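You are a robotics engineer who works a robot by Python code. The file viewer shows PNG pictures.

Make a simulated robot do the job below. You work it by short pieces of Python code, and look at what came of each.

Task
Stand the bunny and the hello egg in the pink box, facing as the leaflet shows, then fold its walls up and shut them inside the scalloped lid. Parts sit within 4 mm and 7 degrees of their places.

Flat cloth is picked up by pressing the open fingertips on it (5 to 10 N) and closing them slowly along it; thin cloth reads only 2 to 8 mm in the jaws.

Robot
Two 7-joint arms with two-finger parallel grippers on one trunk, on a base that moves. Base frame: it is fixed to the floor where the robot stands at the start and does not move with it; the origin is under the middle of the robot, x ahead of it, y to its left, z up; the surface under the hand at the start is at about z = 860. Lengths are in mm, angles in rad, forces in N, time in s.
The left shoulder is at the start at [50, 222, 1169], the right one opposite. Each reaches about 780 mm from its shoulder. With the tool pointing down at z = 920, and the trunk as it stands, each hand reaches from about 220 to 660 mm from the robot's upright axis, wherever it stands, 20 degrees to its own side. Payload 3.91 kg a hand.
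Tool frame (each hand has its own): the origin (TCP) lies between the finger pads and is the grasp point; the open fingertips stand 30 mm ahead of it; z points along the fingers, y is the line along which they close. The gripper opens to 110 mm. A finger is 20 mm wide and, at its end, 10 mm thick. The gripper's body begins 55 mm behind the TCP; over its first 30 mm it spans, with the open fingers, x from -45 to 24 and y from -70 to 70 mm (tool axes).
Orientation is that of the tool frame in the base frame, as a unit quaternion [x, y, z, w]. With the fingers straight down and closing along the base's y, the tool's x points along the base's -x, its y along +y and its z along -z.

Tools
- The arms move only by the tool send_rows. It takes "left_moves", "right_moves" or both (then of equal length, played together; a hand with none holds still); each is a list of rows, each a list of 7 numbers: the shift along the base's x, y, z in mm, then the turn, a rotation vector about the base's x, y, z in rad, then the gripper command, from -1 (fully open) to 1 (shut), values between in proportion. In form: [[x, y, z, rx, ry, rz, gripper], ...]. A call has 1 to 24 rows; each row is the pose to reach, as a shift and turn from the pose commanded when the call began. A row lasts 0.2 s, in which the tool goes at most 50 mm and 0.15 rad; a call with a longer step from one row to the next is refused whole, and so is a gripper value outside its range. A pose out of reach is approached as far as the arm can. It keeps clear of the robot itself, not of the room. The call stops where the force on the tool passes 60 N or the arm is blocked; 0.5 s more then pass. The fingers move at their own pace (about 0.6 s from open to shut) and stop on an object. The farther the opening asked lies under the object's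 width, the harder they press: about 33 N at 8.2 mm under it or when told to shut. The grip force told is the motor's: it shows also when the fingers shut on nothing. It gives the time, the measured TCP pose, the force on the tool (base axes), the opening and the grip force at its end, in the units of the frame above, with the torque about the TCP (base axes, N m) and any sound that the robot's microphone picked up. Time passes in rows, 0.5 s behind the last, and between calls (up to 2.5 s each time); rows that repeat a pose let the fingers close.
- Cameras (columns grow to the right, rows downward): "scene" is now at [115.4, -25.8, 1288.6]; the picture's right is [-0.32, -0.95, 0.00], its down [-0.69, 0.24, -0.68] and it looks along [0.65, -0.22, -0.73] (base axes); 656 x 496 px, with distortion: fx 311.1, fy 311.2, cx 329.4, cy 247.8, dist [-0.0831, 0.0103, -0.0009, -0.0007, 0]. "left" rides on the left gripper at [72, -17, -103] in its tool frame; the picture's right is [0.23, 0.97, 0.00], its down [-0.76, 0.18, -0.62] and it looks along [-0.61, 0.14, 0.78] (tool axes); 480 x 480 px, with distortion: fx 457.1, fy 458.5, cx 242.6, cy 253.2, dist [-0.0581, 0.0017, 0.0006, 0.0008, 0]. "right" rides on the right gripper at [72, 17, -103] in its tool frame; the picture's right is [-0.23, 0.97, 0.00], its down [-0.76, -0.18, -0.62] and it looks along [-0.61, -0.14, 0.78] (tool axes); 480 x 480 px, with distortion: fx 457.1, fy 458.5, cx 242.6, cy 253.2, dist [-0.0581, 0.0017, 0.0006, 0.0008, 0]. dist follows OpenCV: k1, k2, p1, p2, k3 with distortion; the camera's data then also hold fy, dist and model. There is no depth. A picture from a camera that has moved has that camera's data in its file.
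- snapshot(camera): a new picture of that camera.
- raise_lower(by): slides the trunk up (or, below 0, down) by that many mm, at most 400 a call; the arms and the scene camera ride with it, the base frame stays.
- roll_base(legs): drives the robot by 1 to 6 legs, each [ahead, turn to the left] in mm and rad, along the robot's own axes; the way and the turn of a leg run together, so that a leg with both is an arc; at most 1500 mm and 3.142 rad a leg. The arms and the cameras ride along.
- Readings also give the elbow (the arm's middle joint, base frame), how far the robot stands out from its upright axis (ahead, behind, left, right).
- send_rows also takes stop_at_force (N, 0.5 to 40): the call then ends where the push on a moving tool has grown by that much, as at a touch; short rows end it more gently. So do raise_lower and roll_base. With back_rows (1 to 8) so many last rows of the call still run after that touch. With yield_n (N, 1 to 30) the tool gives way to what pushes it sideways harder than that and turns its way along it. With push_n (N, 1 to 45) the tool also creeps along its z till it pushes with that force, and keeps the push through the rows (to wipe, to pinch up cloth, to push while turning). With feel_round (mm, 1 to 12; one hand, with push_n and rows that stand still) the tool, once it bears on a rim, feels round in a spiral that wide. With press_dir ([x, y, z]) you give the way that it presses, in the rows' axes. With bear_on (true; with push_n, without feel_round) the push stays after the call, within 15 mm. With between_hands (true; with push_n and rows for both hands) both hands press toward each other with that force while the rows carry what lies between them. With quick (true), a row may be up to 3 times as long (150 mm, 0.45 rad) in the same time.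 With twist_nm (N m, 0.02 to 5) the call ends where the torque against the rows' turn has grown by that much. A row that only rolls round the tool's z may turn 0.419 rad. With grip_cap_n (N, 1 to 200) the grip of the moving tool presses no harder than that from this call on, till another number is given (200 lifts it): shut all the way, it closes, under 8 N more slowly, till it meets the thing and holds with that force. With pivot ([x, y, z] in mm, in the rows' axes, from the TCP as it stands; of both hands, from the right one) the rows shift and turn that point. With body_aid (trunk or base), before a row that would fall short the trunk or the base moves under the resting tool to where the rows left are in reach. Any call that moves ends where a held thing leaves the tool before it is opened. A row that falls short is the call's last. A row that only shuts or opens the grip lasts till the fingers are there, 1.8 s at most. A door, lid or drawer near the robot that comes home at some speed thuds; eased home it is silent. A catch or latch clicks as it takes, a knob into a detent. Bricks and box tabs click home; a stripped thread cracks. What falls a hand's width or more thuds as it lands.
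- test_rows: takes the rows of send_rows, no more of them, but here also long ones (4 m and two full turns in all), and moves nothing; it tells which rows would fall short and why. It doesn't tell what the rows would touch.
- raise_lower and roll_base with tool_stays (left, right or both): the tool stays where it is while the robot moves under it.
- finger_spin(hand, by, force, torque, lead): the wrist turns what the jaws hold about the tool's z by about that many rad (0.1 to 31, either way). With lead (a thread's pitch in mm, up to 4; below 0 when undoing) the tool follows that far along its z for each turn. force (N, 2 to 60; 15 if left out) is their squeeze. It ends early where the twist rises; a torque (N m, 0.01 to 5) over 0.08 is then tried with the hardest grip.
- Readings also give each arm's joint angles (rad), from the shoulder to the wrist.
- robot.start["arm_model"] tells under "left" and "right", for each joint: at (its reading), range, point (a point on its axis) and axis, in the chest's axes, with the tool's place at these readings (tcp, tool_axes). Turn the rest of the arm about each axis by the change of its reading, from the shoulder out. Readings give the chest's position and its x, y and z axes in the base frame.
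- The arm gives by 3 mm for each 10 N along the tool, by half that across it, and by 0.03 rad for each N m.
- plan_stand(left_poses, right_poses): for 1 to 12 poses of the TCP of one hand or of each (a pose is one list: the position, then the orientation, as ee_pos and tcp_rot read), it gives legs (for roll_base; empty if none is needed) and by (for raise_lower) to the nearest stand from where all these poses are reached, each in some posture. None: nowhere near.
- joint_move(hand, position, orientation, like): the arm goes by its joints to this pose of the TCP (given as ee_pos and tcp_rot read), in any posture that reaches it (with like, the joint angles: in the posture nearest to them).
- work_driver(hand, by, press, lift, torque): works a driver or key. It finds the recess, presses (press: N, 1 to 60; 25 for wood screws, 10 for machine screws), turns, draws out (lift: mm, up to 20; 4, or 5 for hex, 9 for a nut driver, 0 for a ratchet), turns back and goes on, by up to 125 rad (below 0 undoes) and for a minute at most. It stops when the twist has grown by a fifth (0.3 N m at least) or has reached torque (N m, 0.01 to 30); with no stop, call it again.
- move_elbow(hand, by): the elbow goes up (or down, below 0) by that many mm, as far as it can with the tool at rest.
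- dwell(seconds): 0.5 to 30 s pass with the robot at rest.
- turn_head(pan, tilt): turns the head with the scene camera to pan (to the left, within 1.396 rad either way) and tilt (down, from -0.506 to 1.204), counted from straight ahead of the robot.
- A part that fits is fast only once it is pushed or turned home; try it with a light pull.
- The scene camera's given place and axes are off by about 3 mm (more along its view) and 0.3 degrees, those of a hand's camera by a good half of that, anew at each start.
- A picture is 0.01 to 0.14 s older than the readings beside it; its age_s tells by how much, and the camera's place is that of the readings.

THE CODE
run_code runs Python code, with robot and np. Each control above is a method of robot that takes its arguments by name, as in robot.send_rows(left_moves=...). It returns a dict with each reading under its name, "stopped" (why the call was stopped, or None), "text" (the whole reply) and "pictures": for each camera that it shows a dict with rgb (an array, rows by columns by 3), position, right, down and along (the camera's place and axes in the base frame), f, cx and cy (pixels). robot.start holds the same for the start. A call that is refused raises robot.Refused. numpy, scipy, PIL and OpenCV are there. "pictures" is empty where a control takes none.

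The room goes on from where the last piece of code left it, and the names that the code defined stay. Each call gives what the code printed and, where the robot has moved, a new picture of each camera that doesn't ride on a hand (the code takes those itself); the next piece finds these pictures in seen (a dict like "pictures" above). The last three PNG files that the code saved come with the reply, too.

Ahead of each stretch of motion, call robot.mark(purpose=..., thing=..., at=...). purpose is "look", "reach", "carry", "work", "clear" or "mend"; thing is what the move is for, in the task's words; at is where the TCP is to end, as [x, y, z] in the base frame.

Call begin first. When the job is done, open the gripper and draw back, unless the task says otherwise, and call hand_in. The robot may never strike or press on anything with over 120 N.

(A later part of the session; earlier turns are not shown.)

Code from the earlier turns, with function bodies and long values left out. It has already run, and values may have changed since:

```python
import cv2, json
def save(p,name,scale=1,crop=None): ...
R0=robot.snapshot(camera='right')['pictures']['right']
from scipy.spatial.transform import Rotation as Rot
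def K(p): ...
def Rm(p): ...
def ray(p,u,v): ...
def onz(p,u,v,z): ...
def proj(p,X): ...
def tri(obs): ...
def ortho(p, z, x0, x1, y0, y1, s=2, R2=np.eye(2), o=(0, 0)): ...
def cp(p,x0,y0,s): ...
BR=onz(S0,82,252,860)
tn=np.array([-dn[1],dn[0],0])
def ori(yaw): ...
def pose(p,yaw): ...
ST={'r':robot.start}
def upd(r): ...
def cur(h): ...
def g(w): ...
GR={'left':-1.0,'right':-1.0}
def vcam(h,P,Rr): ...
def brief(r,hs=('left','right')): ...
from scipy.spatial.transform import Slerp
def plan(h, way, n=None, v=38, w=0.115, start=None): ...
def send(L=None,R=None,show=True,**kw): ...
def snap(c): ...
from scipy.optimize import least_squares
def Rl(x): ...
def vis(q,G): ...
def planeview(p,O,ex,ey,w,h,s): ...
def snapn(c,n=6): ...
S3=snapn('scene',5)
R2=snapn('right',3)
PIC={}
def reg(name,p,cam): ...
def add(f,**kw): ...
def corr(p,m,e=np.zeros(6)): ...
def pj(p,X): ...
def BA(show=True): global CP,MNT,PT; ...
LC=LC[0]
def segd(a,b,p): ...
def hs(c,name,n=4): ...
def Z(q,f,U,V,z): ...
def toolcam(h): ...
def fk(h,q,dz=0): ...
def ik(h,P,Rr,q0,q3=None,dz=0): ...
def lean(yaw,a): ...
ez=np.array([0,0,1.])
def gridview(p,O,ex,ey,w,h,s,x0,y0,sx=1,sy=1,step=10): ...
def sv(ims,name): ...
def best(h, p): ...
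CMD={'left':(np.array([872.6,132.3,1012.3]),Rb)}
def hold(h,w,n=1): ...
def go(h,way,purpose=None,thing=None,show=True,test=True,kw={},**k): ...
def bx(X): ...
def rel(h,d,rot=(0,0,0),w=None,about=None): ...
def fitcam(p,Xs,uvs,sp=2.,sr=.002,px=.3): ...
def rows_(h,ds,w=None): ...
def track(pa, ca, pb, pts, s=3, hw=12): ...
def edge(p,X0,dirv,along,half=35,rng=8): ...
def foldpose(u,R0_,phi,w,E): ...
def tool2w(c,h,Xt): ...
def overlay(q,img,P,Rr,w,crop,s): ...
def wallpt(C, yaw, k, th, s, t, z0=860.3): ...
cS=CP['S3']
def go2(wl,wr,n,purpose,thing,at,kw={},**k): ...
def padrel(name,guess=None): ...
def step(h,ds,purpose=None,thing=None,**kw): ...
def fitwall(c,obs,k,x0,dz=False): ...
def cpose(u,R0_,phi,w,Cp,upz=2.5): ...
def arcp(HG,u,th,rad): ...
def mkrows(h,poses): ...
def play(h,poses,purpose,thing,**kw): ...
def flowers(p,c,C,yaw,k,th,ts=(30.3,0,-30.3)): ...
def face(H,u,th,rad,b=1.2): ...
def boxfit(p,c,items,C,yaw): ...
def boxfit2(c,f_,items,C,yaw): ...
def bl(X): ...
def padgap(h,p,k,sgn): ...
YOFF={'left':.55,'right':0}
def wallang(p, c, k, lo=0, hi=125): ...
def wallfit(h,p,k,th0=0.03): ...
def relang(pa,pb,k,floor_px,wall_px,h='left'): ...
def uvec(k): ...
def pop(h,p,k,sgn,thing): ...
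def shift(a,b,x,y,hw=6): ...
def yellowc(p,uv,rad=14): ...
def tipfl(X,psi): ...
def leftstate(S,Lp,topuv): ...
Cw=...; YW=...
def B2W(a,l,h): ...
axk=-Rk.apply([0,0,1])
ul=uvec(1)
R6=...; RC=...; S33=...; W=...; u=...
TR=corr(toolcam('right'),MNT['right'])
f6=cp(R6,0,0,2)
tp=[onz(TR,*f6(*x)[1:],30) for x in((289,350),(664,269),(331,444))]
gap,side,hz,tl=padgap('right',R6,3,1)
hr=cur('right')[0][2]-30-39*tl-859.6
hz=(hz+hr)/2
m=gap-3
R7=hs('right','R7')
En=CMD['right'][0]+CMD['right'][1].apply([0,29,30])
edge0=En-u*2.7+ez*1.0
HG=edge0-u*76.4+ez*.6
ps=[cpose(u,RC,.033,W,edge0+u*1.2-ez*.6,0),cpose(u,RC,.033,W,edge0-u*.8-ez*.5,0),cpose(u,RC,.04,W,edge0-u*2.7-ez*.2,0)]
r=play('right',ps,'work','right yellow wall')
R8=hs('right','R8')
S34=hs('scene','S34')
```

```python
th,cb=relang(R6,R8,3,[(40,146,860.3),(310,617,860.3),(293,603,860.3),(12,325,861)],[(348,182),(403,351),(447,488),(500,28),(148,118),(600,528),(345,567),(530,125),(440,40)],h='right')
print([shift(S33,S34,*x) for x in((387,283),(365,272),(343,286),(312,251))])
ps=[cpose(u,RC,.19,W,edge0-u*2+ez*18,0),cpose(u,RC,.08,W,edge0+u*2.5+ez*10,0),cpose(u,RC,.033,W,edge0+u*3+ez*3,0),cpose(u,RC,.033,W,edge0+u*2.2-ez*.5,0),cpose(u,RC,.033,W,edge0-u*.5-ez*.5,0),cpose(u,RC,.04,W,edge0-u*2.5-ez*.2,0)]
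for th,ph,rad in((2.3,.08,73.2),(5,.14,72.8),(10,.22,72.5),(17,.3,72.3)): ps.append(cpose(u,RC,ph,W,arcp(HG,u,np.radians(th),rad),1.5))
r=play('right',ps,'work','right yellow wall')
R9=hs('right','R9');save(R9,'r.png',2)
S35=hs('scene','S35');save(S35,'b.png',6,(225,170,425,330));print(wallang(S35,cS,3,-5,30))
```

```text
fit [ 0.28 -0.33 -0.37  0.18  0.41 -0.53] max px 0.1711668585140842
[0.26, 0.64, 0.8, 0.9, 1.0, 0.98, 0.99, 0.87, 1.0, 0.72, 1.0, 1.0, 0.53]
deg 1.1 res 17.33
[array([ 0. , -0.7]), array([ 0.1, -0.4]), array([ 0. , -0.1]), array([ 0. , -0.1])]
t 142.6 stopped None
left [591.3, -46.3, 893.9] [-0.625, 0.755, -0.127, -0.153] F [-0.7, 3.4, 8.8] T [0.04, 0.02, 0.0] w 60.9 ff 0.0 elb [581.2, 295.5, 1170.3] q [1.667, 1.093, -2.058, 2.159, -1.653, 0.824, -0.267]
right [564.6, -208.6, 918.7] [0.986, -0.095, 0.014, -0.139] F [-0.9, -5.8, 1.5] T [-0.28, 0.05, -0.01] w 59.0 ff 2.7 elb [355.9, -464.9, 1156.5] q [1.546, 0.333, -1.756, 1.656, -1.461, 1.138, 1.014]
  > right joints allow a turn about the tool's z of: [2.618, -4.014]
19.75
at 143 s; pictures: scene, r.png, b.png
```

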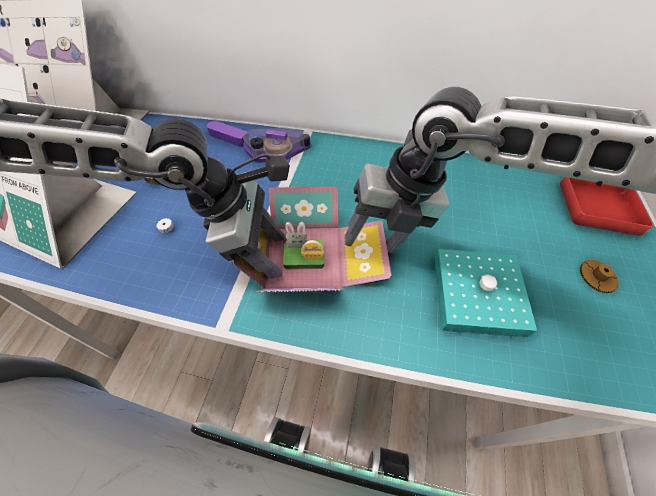

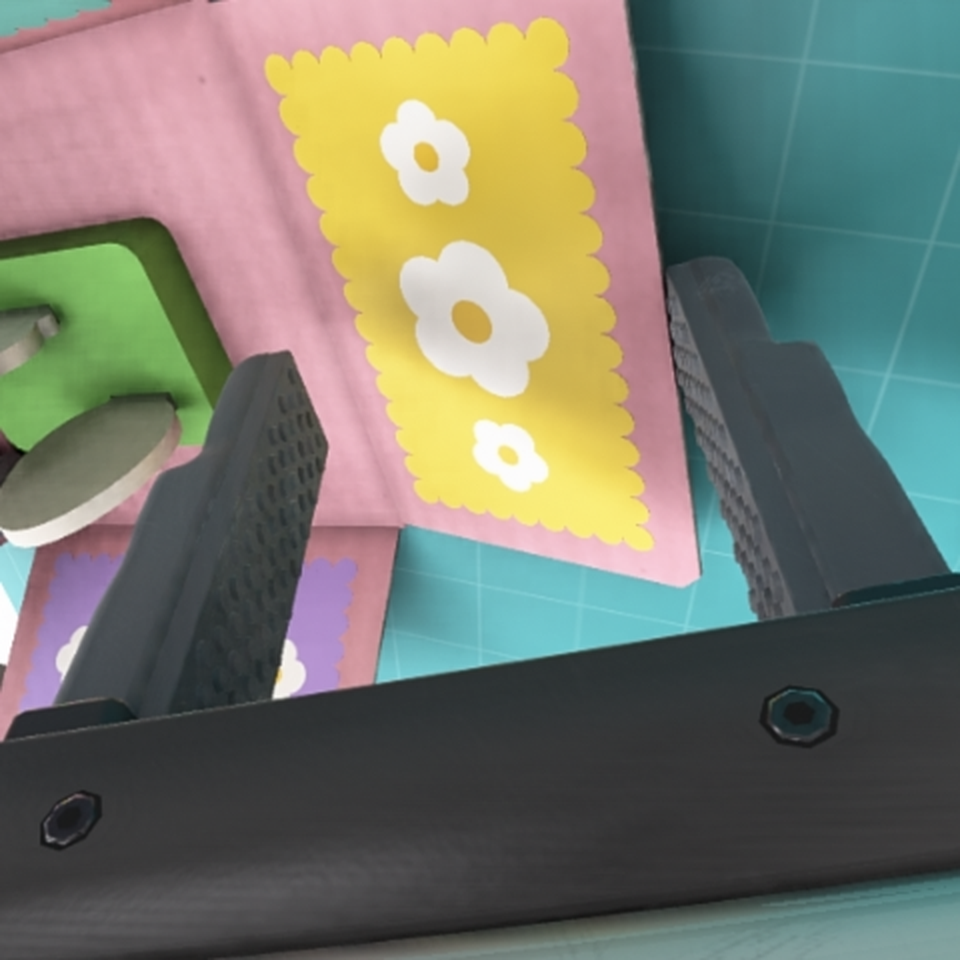

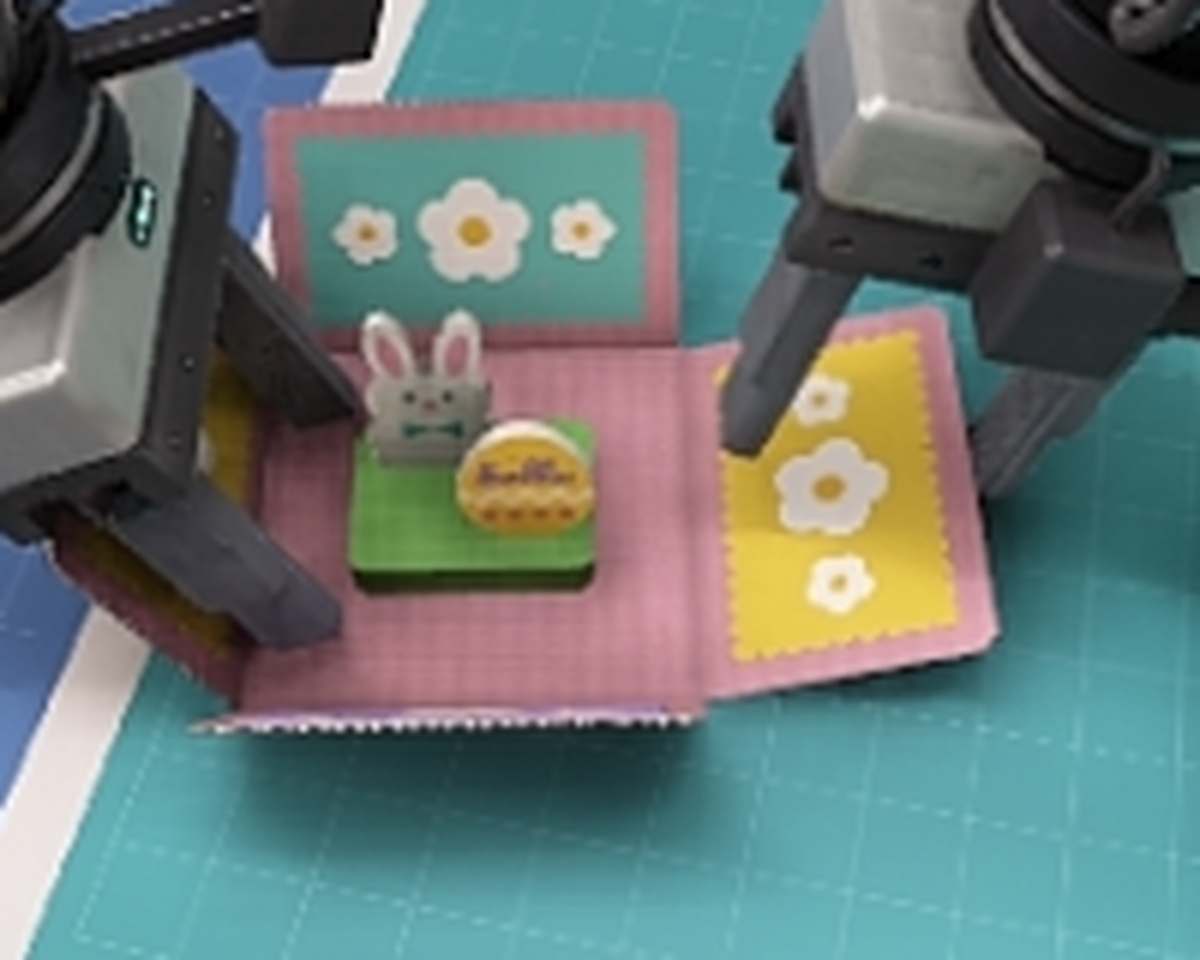

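```python
print(S35['position'],S33['position'],S3['position'],ST['r']['chest position'])
def scam(S):
    q=dict(cS);dz=S['position'][2]-S3['position'][2]
    if abs(dz)>1.5: q['position']=cS['position']+[0,0,dz]
    return q
HG2=HG+ez*.6
ps=[cpose(u,RC,.38,W,arcp(HG,u,np.radians(25),73),1.5),cpose(u,RC,.46,W,arcp(HG,u,np.radians(34),73),1.5)]
ps+=[cpose(u,RC,ph,w_,face(HG2,u,np.radians(th),rad),0) for th,rad,ph,w_ in((42,70.5,.52,58),(52,69,.55,56),(64,68,.58,48),(77,67,.62,40),(90,66,.66,33),(101,66,.7,30),(109,66,.7,30),(112,66,.7,30))]
r=play('right',ps,'work','right yellow wall')
R10=hs('right','R10');save(R10,'r.png',2)
S36=hs('scene','S36');save(S36,'b.png',5,(225,130,465,330));print(wallang(S36,scam(S36),3,95,130))
```

```text
[ 293.6  -77.4 1275.7] [ 293.8  -77.  1280.8] [ 294.4  -77.1 1279.4] [186.4, -44.8, 1165.8]
t 145.2 stopped None
left [591.9, -48.2, 893.6] [-0.625, 0.754, -0.128, -0.155] F [-0.1, 2.6, 8.9] T [0.02, 0.03, 0.0] w 61.0 ff 0.0 elb [581.2, 295.5, 1170.3] q [1.667, 1.093, -2.058, 2.159, -1.653, 0.822, -0.267]
right [576.5, -140.9, 956.0] [0.937, -0.086, 0.031, -0.338] F [0.5, 0.2, 0.1] T [0.0, 0.01, -0.01] w 30.0 ff 0.0 elb [350.8, -463.9, 1118.9] q [1.41, 0.347, -1.583, 1.662, -1.316, 0.937, 0.897]
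  > right joints allow a turn about the tool's z of: [3.316, -3.84]
110.75
at 145 s; pictures: scene, r.png, b.png
```

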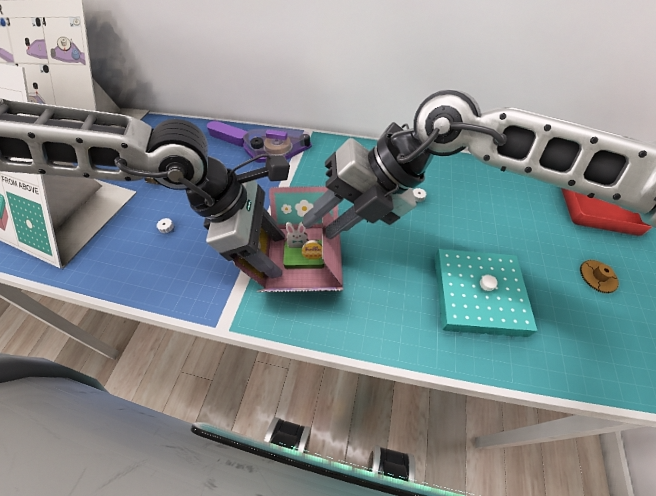

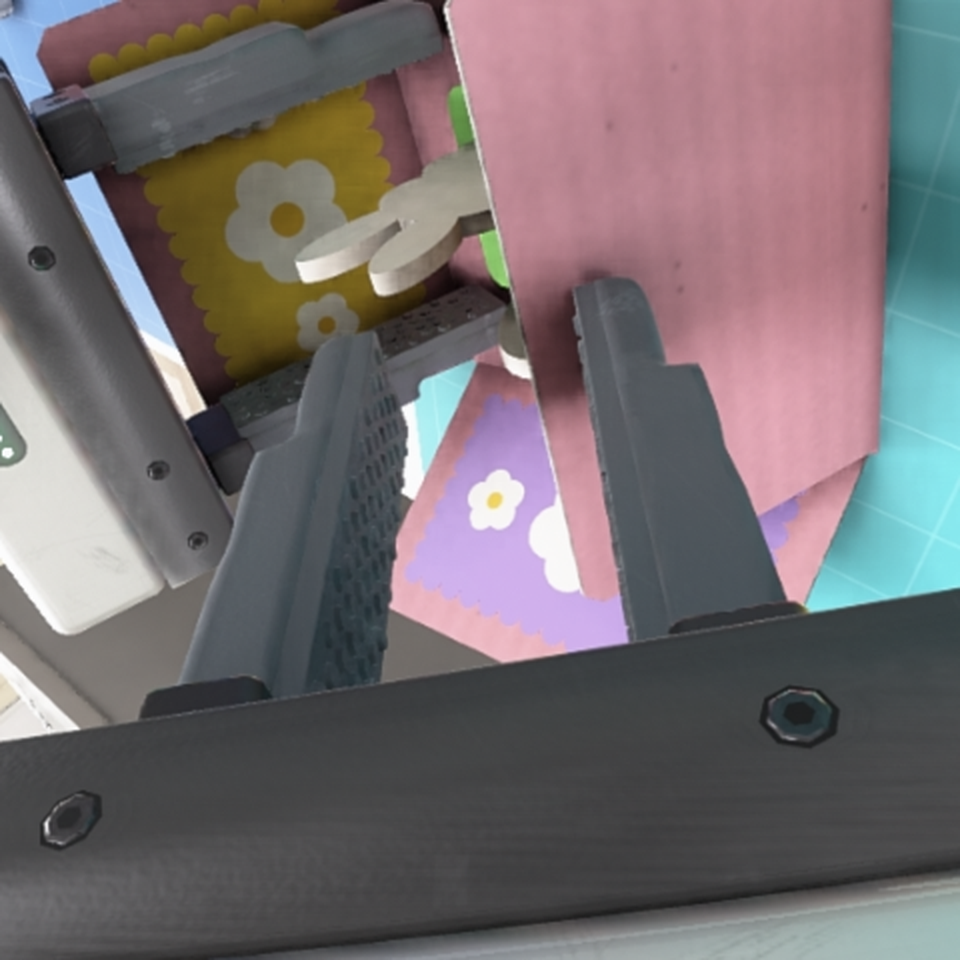

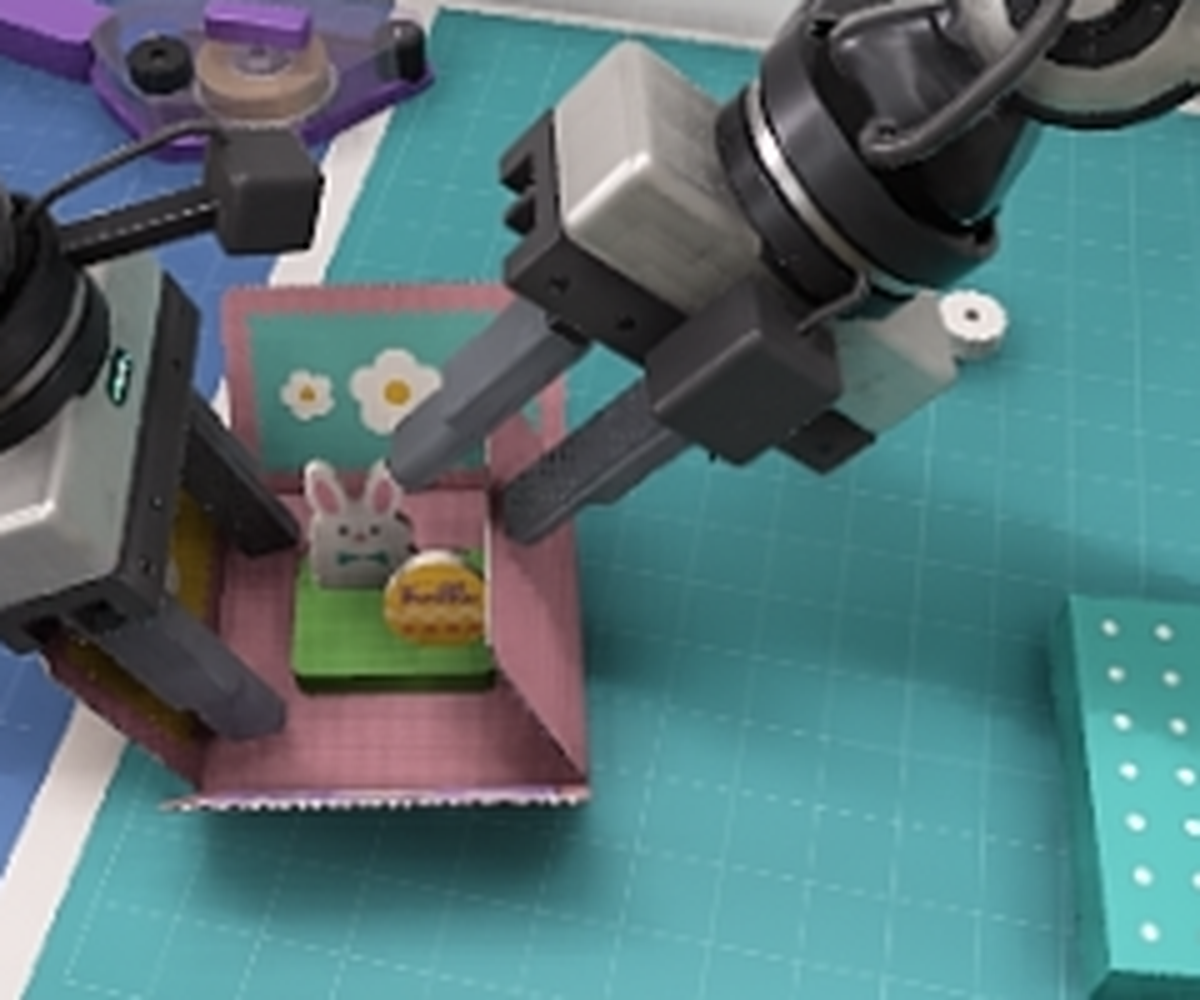

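```python
def vpose(az,tilt,w,da,dl,h):
    # az: direction from the box centre to the hand (box frame); pad corners' midpoint at (da,dl,h)
    Rr=lean(YW+az,-tilt);return B2W(da,dl,h)-Rr.apply([10,0,30]),Rr
q0=np.array(ST['r']['left_joint angles'])
def leafd(p):
    return min(segd(a_,b_,LC+(BR-LC)*s+tn*t) for a_,b_ in((p[1],p[3]),(p[3],p[5]),(p[5],p[7])) for s in np.linspace(0,1,12) for t in(0,60,120))
for az,mid in((45,(35,35)),(60,(40,25)),(135,(-35,35)),(120,(-40,25))):
  for tilt in(.85,1.05,1.2):
    P_,R_=vpose(np.radians(az),tilt,70,*mid,58)
    out=[]
    for q3 in(None,-2.3,-1.7):
        qq,e=ik('left',P_,R_,q0,q3);p,_=fk('left',qq);out.append((round(e,1),int(leafd(p))))
        if q3 is None: q_=qq
    t_=robot.test_rows(left_moves=plan('left',[(CMD['left'][0]+axk*110,None),(P_+ez*60-R_.apply([0,0,50]),R_),(P_,R_)],start=CMD['left'],n=20))['text']
    print(az,tilt,out,q_,t_[:150])
reg('S33',S33,'scene')
save(R2,'a.png',10,(260,0,350,90));save(R0,'b.png',5,(10,90,200,260));save(S33,'c.png',9,(425,240,545,345))
```

```text
45 0.85 [(np.float64(0.0), 103), (np.float64(0.0), 115), (np.float64(0.0), 104)] [ 1.35  0.93 -1.61  1.47 -0.82  1.39 -1.71] every row is in reach
45 1.05 [(np.float64(0.0), 96), (np.float64(0.0), 106), (np.float64(0.0), 96)] [ 1.22  0.89 -1.51  1.32 -0.68  1.49 -1.83] every row is in reach
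45 1.2 [(np.float64(0.0), 96), (np.float64(0.0), 104), (np.float64(0.0), 94)] [ 1.12  0.85 -1.44  1.21 -0.6   1.59 -1.9 ] every row is in reach
60 0.85 [(np.float64(0.0), 103), (np.float64(0.0), 112), (np.float64(0.0), 104)] [ 1.35  1.05 -1.63  1.63 -0.82  1.14 -1.52] every row is in reach
60 1.05 [(np.float64(0.0), 90), (np.float64(0.0), 97), (np.float64(0.0), 91)] [ 1.19  1.03 -1.52  1.52 -0.64  1.21 -1.7 ] every row is in reach
60 1.2 [(np.float64(0.0), 85), (np.float64(0.0), 90), (np.float64(0.0), 85)] [ 1.07  1.   -1.44  1.42 -0.53  1.28 -1.81] every row is in reach
135 0.85 [(np.float64(52.7), 210), (np.float64(57.1), 203), (np.float64(54.1), 202)] [ 0.28  1.25 -0.9   2.47 -2.82  0.78  0.87] left hand would fall short: row 10, 11, 12, 13, 14, 15, 16, 17, 18, 19, 20 (row 10: joint 4 at its end (1 is at the shoulder); short by 11.0 mm and 0.
135 1.05 [(np.float64(39.2), 275), (np.float64(77.9), 213), (np.float64(75.1), 211)] [-0.47 -0.32  0.31  2.47 -2.37  1.29 -0.97] left hand would fall short: row 9, 10, 11, 12, 13, 14, 15, 16, 17, 18, 19, 20 (row 9: joint 4 at its end (1 is at the shoulder); short by 4.0 mm and 0
135 1.2 [(np.float64(86.1), 214), (np.float64(86.1), 214), (np.float64(101.1), 212)] [ 1.82  1.88 -2.53  2.47 -2.82  0.09  0.7 ] left hand would fall short: row 9, 10, 11, 12, 13, 14, 15, 16, 17, 18, 19, 20 (row 9: joint 4 at its end (1 is at the shoulder); short by 5.0 mm and 0
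120 0.85 [(np.float64(29.3), 208), (np.float64(29.3), 207), (np.float64(29.3), 208)] [ 1.08  1.41 -1.68  2.47 -2.61  0.51  0.71] left hand would fall short: row 11, 12, 13, 14, 15, 16, 17, 18, 19, 20 (row 11: joint 4 at its end (1 is at the shoulder); short by 11.0 mm and 0.07 r
120 1.05 [(np.float64(16.2), 249), (np.float64(36.6), 215), (np.float64(34.1), 214)] [-0.5   0.38  0.15  2.47 -2.13  1.05 -0.6 ] left hand would fall short: row 11, 12, 13, 14, 15, 16, 17, 18, 19, 20 (row 11: joint 4 at its end (1 is at the shoulder); short by 12.0 mm and 0.087 
120 1.2 [(np.float64(0.0), 219), (np.float64(0.0), 220), (np.float64(60.4), 211)] [ 1.43  1.43 -2.39  2.47 -1.03 -0.49 -1.17] left hand would fall short: row 11, 12, 13, 14, 15, 16, 17, 18, 19, 20 (row 11: joint 4 at its end (1 is at the shoulder); short by 11.0 mm and 0.087
at 145 s; pictures: scene, a.png, b.png, c.png
```

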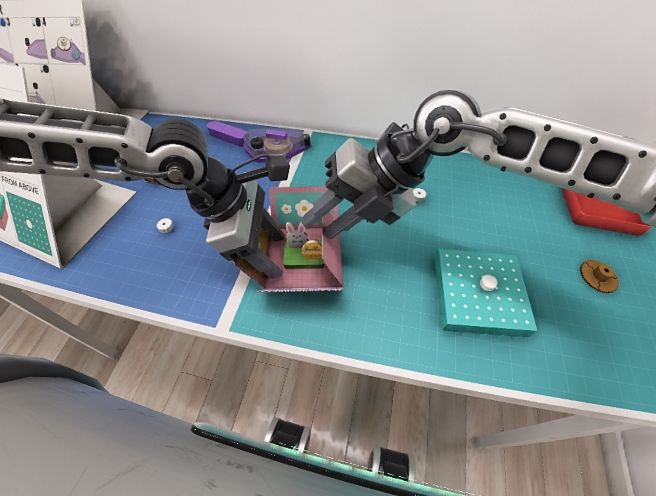

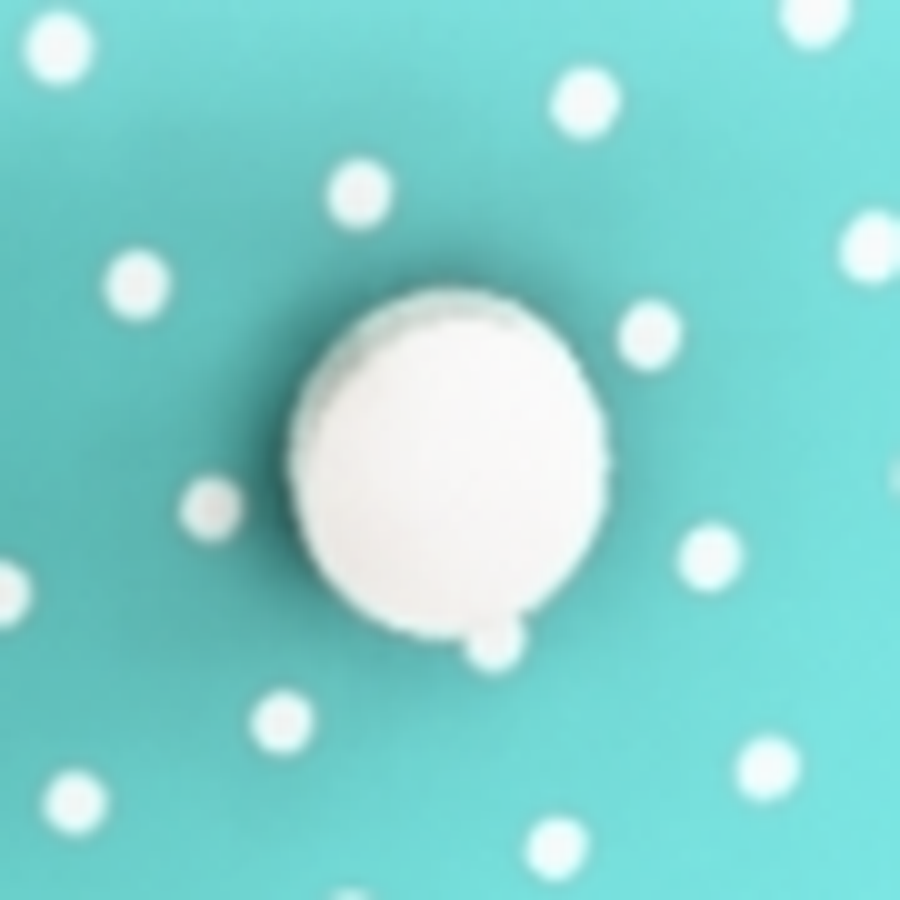

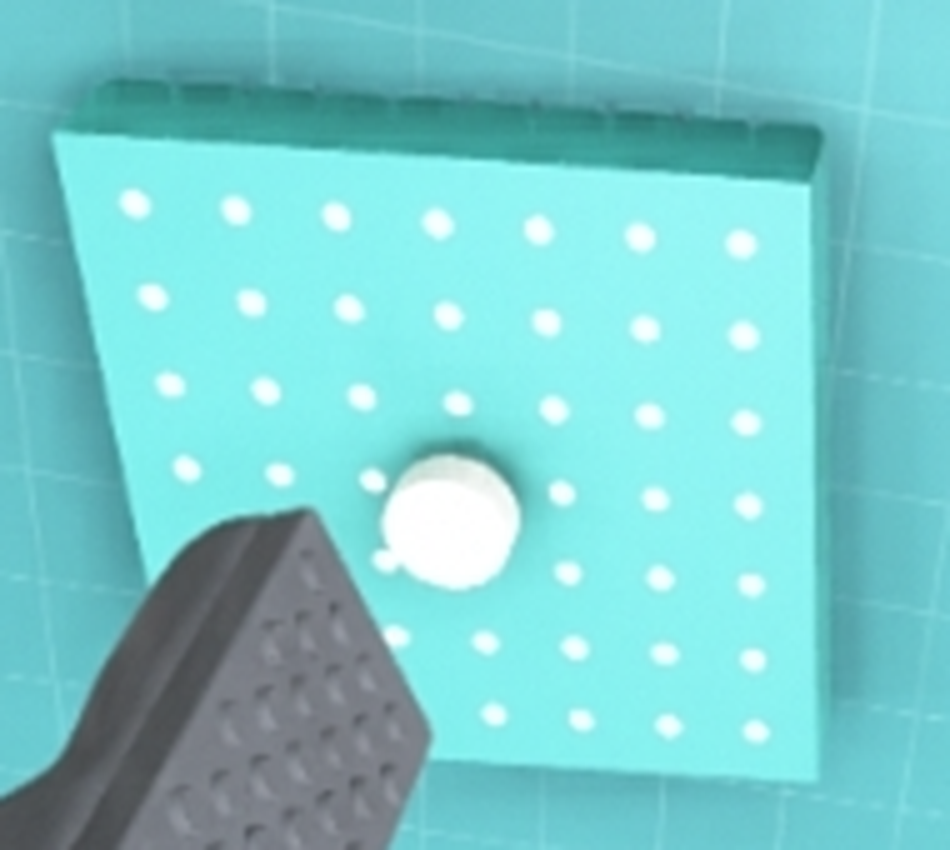

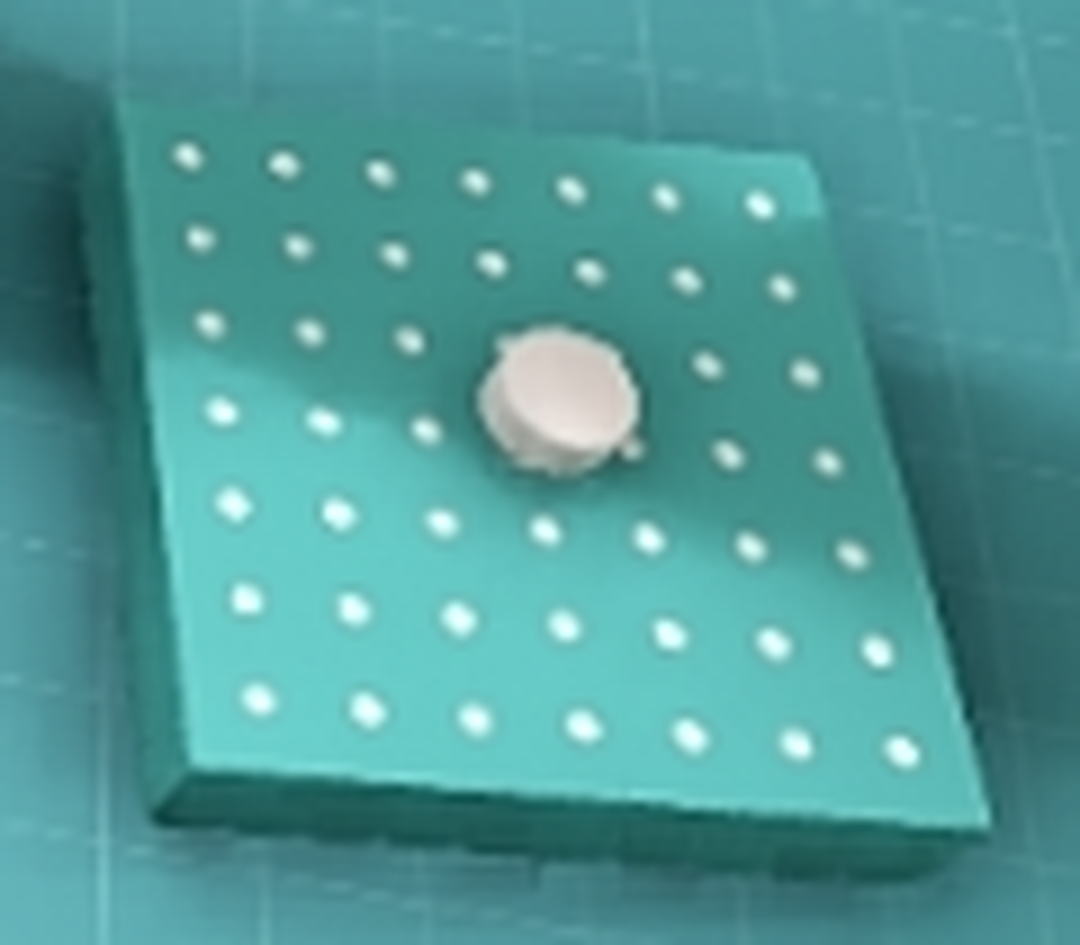

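```python
def leafd2(p):
    pts=[LC+(BR-LC)*s+tn*t for s in np.linspace(0,1,25) for t in(0,30,60,120)]
    return [int(min(np.linalg.norm(x-p[3]) for x in pts)),int(min(segd(p[3],p[5],x) for x in pts)),int(min(np.linalg.norm(x-p[5]) for x in pts))]
for dz in(0,70):
 for az in(45,35):
  for tilt in(.8,1.0):
    P_,R_=vpose(np.radians(az),tilt,108,*((56,57) if az==45 else (62,50)),62);out=[]
    for q3 in(-1.5,-1.9,-2.4):
        qq,e=ik('left',P_,R_,q0,q3,dz);p,_=fk('left',qq,dz);out.append((round(float(e)),leafd2(p)))
    print(dz,az,tilt,out)
# lid model
def dots(p,c,Cl,yl,zl,sp):
    im=np.asarray(p['rgb']).astype(float)[:,:,0];out=[]
    for i in range(-3,4):
        for j in range(-3,4):
            if max(abs(i),abs(j))<2: continue
            uv=pj(c,Cl+Rot.from_rotvec([0,0,yl]).apply([i*sp,j*sp,0])+ez*zl)[0];rr=max(3,int(4.6*c['f']/np.linalg.norm(Cl+ez*zl-c['position'])))
            ok=True
            for _ in range(3):
                x0,y0=np.round(uv).astype(int)
                if min(x0,y0)<rr+1 or x0>=im.shape[1]-rr-1 or y0>=im.shape[0]-rr-1: ok=False;break
                sub=im[y0-rr:y0+rr+1,x0-rr:x0+rr+1];w_=np.clip(sub-np.median(sub)-15,0,None)
                if w_.max()<45: ok=False;break
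                Y,X=np.mgrid[y0-rr:y0+rr+1,x0-rr:x0+rr+1];uv=np.array([(X*w_).sum(),(Y*w_).sum()])/w_.sum()
            if ok: out.append((i,j,uv))
    return out
Cl=(PT['dFL']+PT['dNR'])/2*[1,1,0];yl=-.315
D=[(CP[k],dots(PIC[k],CP[k],Cl,yl,886,16.9)) for k in('R0','R2','S3','S0')];print([len(x[1]) for x in D])
s=least_squares(lambda x:np.concatenate([pj(c,np.array([x[0],x[1],x[2]])+Rot.from_rotvec([0,0,x[3]]).apply([i*x[4],j*x[4],0]))[0]-uv for c,d_ in D for i,j,uv in d_]),[*Cl[:2],886,yl,16.9],loss='soft_l1',f_scale=.5)
LID=s.x;print(np.round(LID,3).tolist(),np.median(abs(s.fun)))
def ll(X): return np.round(Rot.from_rotvec([0,0,-LID[3]]).apply(X-LID[:3]),1).tolist()
fb=cp(R0,10,90,5);print([ll(Z(CP['R0'],fb,*x,LID[2])) for x in((51,130),(810,184),(818,781))],[ll(Z(CP['R2'],cp(R2,0,0,2),*x,LID[2])) for x in((508,287),(803,180))],'bottom',[ll(Z(CP['R0'],fb,*x,859.7)) for x in((102,80),(824,129))])
print('knob top',*[ll(x) if i==0 else x for i,x in enumerate(tri([(CP['R0'],*fb(448,535)[1:]),(CP['R2'],*cp(R2,260,0,10)(455,482)[1:]),(CP['S3'],*cp(S33,425,240,9)(568,385)[1:])]))])
print('knob dia',np.linalg.norm(Z(CP['R2'],cp(R2,260,0,10),288,465,900)-Z(CP['R2'],cp(R2,260,0,10),610,465,900)))
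```

```text
0 45 0.8 [(0, [145, 95, 189]), (0, [156, 97, 189]), (0, [173, 109, 189])]
0 45 1.0 [(0, [137, 87, 193]), (0, [144, 88, 193]), (0, [157, 99, 193])]
0 35 0.8 [(0, [132, 107, 223]), (0, [143, 110, 223]), (0, [167, 129, 223])]
0 35 1.0 [(0, [130, 108, 231]), (0, [137, 109, 231]), (0, [155, 124, 231])]
70 45 0.8 [(0, [162, 103, 189]), (0, [167, 104, 189]), (0, [185, 119, 189])]
70 45 1.0 [(0, [154, 98, 193]), (0, [157, 98, 193]), (0, [168, 109, 193])]
70 35 0.8 [(0, [152, 119, 223]), (0, [158, 121, 223]), (0, [183, 142, 223])]
70 35 1.0 [(0, [153, 124, 231]), (0, [156, 125, 231]), (0, [173, 138, 231])]
[33, 26, 40, 37]
[455.262, -348.502, 886.283, -0.315, 16.948] 0.14022747245080325
[[-62.8, -62.6, 0.0], [-62.3, 62.5, 0.0], [62.3, 62.8, 0.0]] [[62.8, -62.3, 0.0], [62.0, 62.5, 0.0]] bottom [[-61.1, -64.3, -26.6], [-61.0, 61.7, -26.6]]
knob top [0.7, 0.3, 15.4] [array([ 0.2, -0.1]), array([0.4, 0.5]), array([0.2, 0.2])]
knob dia 23.11416767693001
at 145 s; pictures: none, as the robot has not moved
```

```python
ps=[cpose(u,RC,ph,30,face(HG2,u,np.radians(th),rad),0) for th,rad,ph in((104,66,.7),(88,67,.68),(70,68,.62),(55,71,.55),(47,84,.47))]
RL=ori(LID[3]-np.pi);Pg=LID[:3]+ez*31.6+np.array([.5,1.2,.8])
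P,Rr,_=ps[-1];GR['right']=g(30)
rows=plan('right',[((P+Pg)/2+ez*38,Slerp([0,1],Rot.concatenate([Rr,RL]))(.6),42),(Pg+ez*30,RL,48)],start=(P,Rr),v=27)
ps+=[(P+x[:3],Rot.from_rotvec(x[3:6])*Rr,(1-x[6])*55) for x in rows]
r=play('right',ps,'reach','scalloped lid')
R11=hs('right','R11');save(R11,'r.png',2)
S37=hs('scene','S37');save(S37,'b.png',6,(205,170,405,330));print(wallang(S37,scam(S37),3,40,80))
def lidin(p,guess):
    # lid pose in the right tool frame from its dots; guess: (pos,rot) in the tool frame
    T=corr(toolcam('right'),MNT['right']);im=np.asarray(p['rgb']).astype(int);m=((im[:,:,0]>.8*im[:,:,1])&(im[:,:,1]>125)).astype(np.uint8)
    n,lab,stt,cen=cv2.connectedComponentsWithStats(m);cs=np.array([cen[i] for i in range(1,n) if 30<stt[i][4]<450 and stt[i][4]>.62*stt[i][2]*stt[i][3] and min(stt[i][:2])>0 and stt[i][0]+stt[i][2]<480])
    G_=np.array([[i*LID[4],j*LID[4],0] for i in range(-3,4) for j in range(-3,4) if (i,j)!=(0,0)]);x=np.zeros(6)
    X=lambda x:guess[0]+x[:3]+(Rot.from_rotvec(x[3:])*guess[1]).apply(G_)
    for thr in(16,5,1.2):
        uv=pj(T,X(x));dm=np.linalg.norm(uv[:,None]-cs[None],axis=2);j=dm.argmin(1);ok=dm.min(1)<thr
        s=least_squares(lambda x:(pj(T,X(x)[ok])-cs[j[ok]]).ravel(),x,loss='soft_l1');x=s.x
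    print('dots',ok.sum(),'res',abs(s.fun).mean().round(2),'lid in tool',guess[0]+x[:3],'rot',x[3:]*1000);return guess[0]+x[:3],Rot.from_rotvec(x[3:])*guess[1]
Pb,Rb=best('right',R11);LT0=RL.inv()*Rot.from_rotvec([0,0,LID[3]])
LT=lidin(R11,(Rb.inv().apply(LID[:3]-Pb),LT0))
```

```text
t 148.2 stopped None
left [591.9, -48.5, 893.6] [-0.624, 0.755, -0.128, -0.156] F [0.0, 1.0, 9.8] T [0.04, 0.04, -0.01] w 61.0 ff 0.0 elb [581.3, 294.7, 1172.1] q [1.658, 1.087, -2.061, 2.154, -1.662, 0.812, -0.265]
right [456.3, -348.9, 947.9] [0.988, -0.155, 0.002, 0.0] F [0.0, -0.1, -0.9] T [-0.02, -0.01, -0.03] w 46.4 ff 0.1 elb [251.2, -541.3, 1189.8] q [1.693, 0.777, -1.827, 2.065, -1.578, 1.381, 1.131]
  > right joints allow a turn about the tool's z of: [1.745, -4.014]
53.5
dots 33 res 0.05 lid in tool [-0.2  -1.37 61.59] rot [ 5.27 -0.75  0.95]
at 148 s; pictures: scene, r.png, b.png
```

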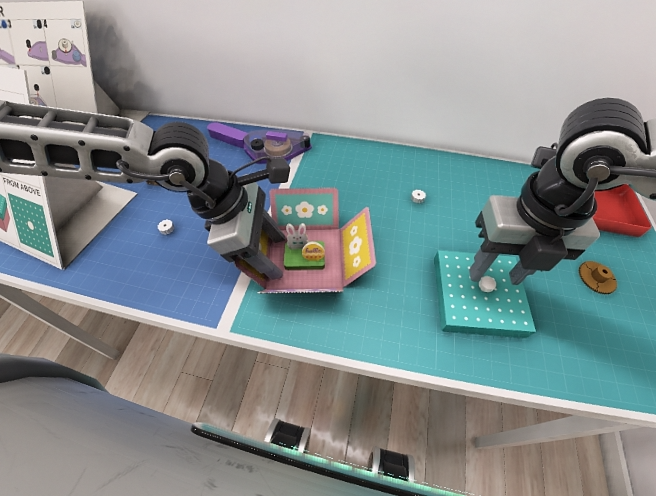

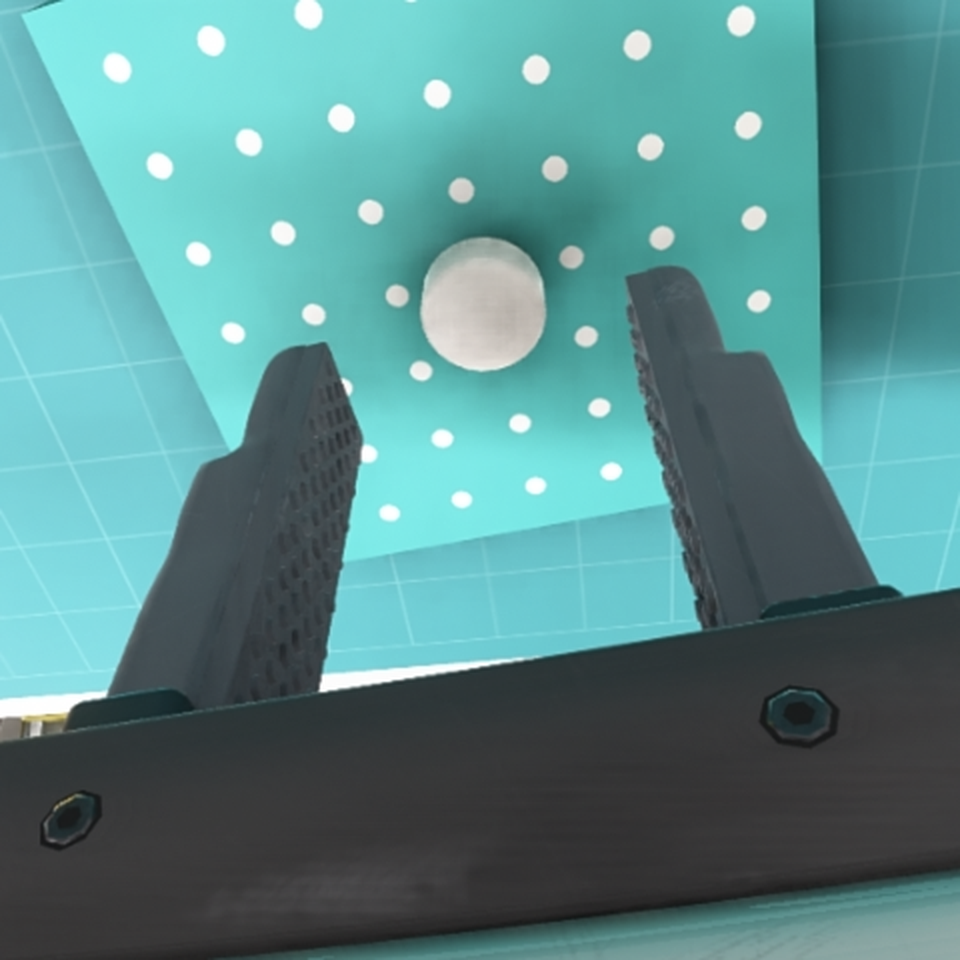

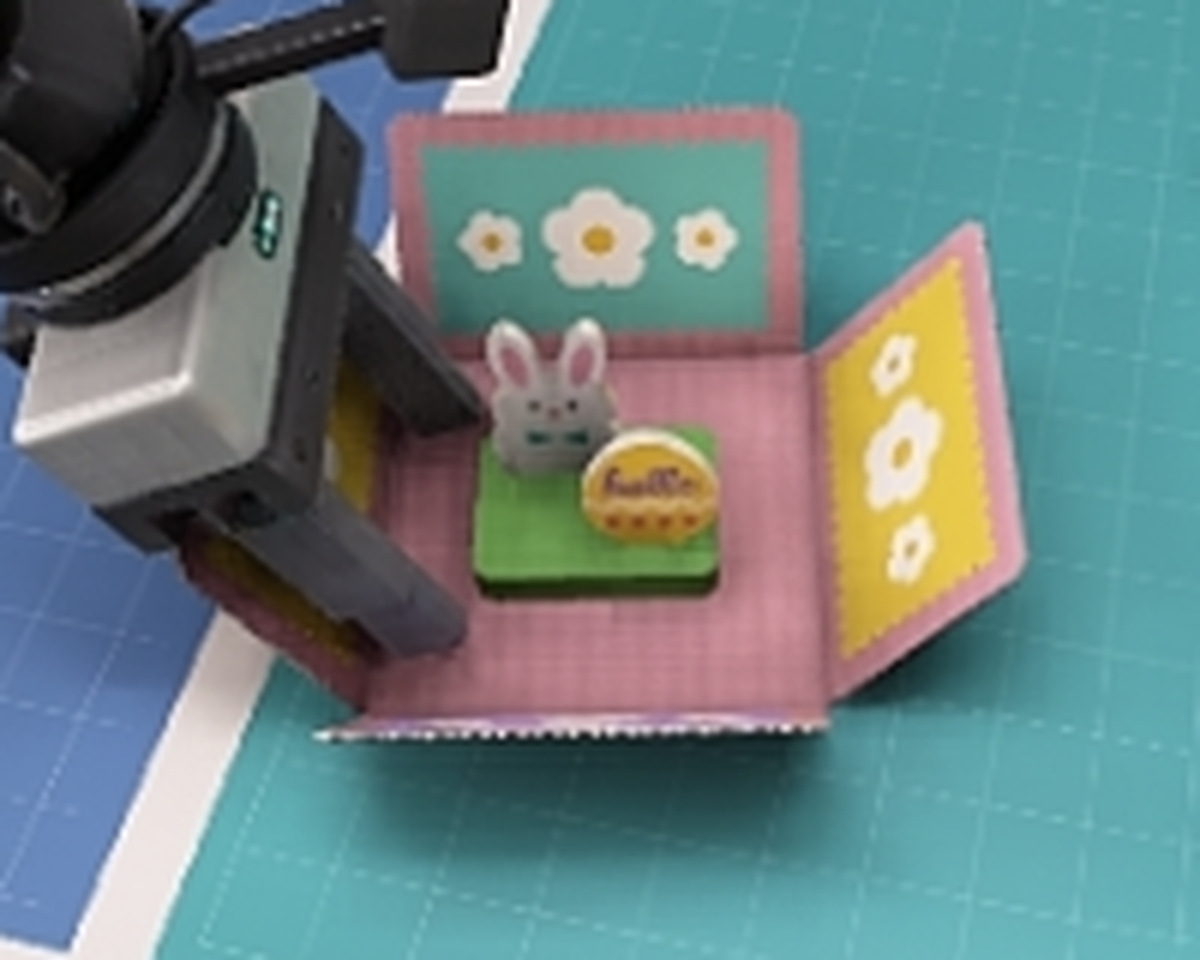

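```python
S38=snapn('scene',6);L38=hs('left','L38');R38=hs('right','R38')
save(S38,'a.png',2);sv([L38['rgb'],R38['rgb']],'b.png')
print([wallang(S38,scam(S38),k,40,100) for k in range(4)])
```

```text
[np.float64(66.0), np.float64(80.5), np.float64(59.5), np.float64(53.5)]
at 148 s; pictures: a.png, b.png
```

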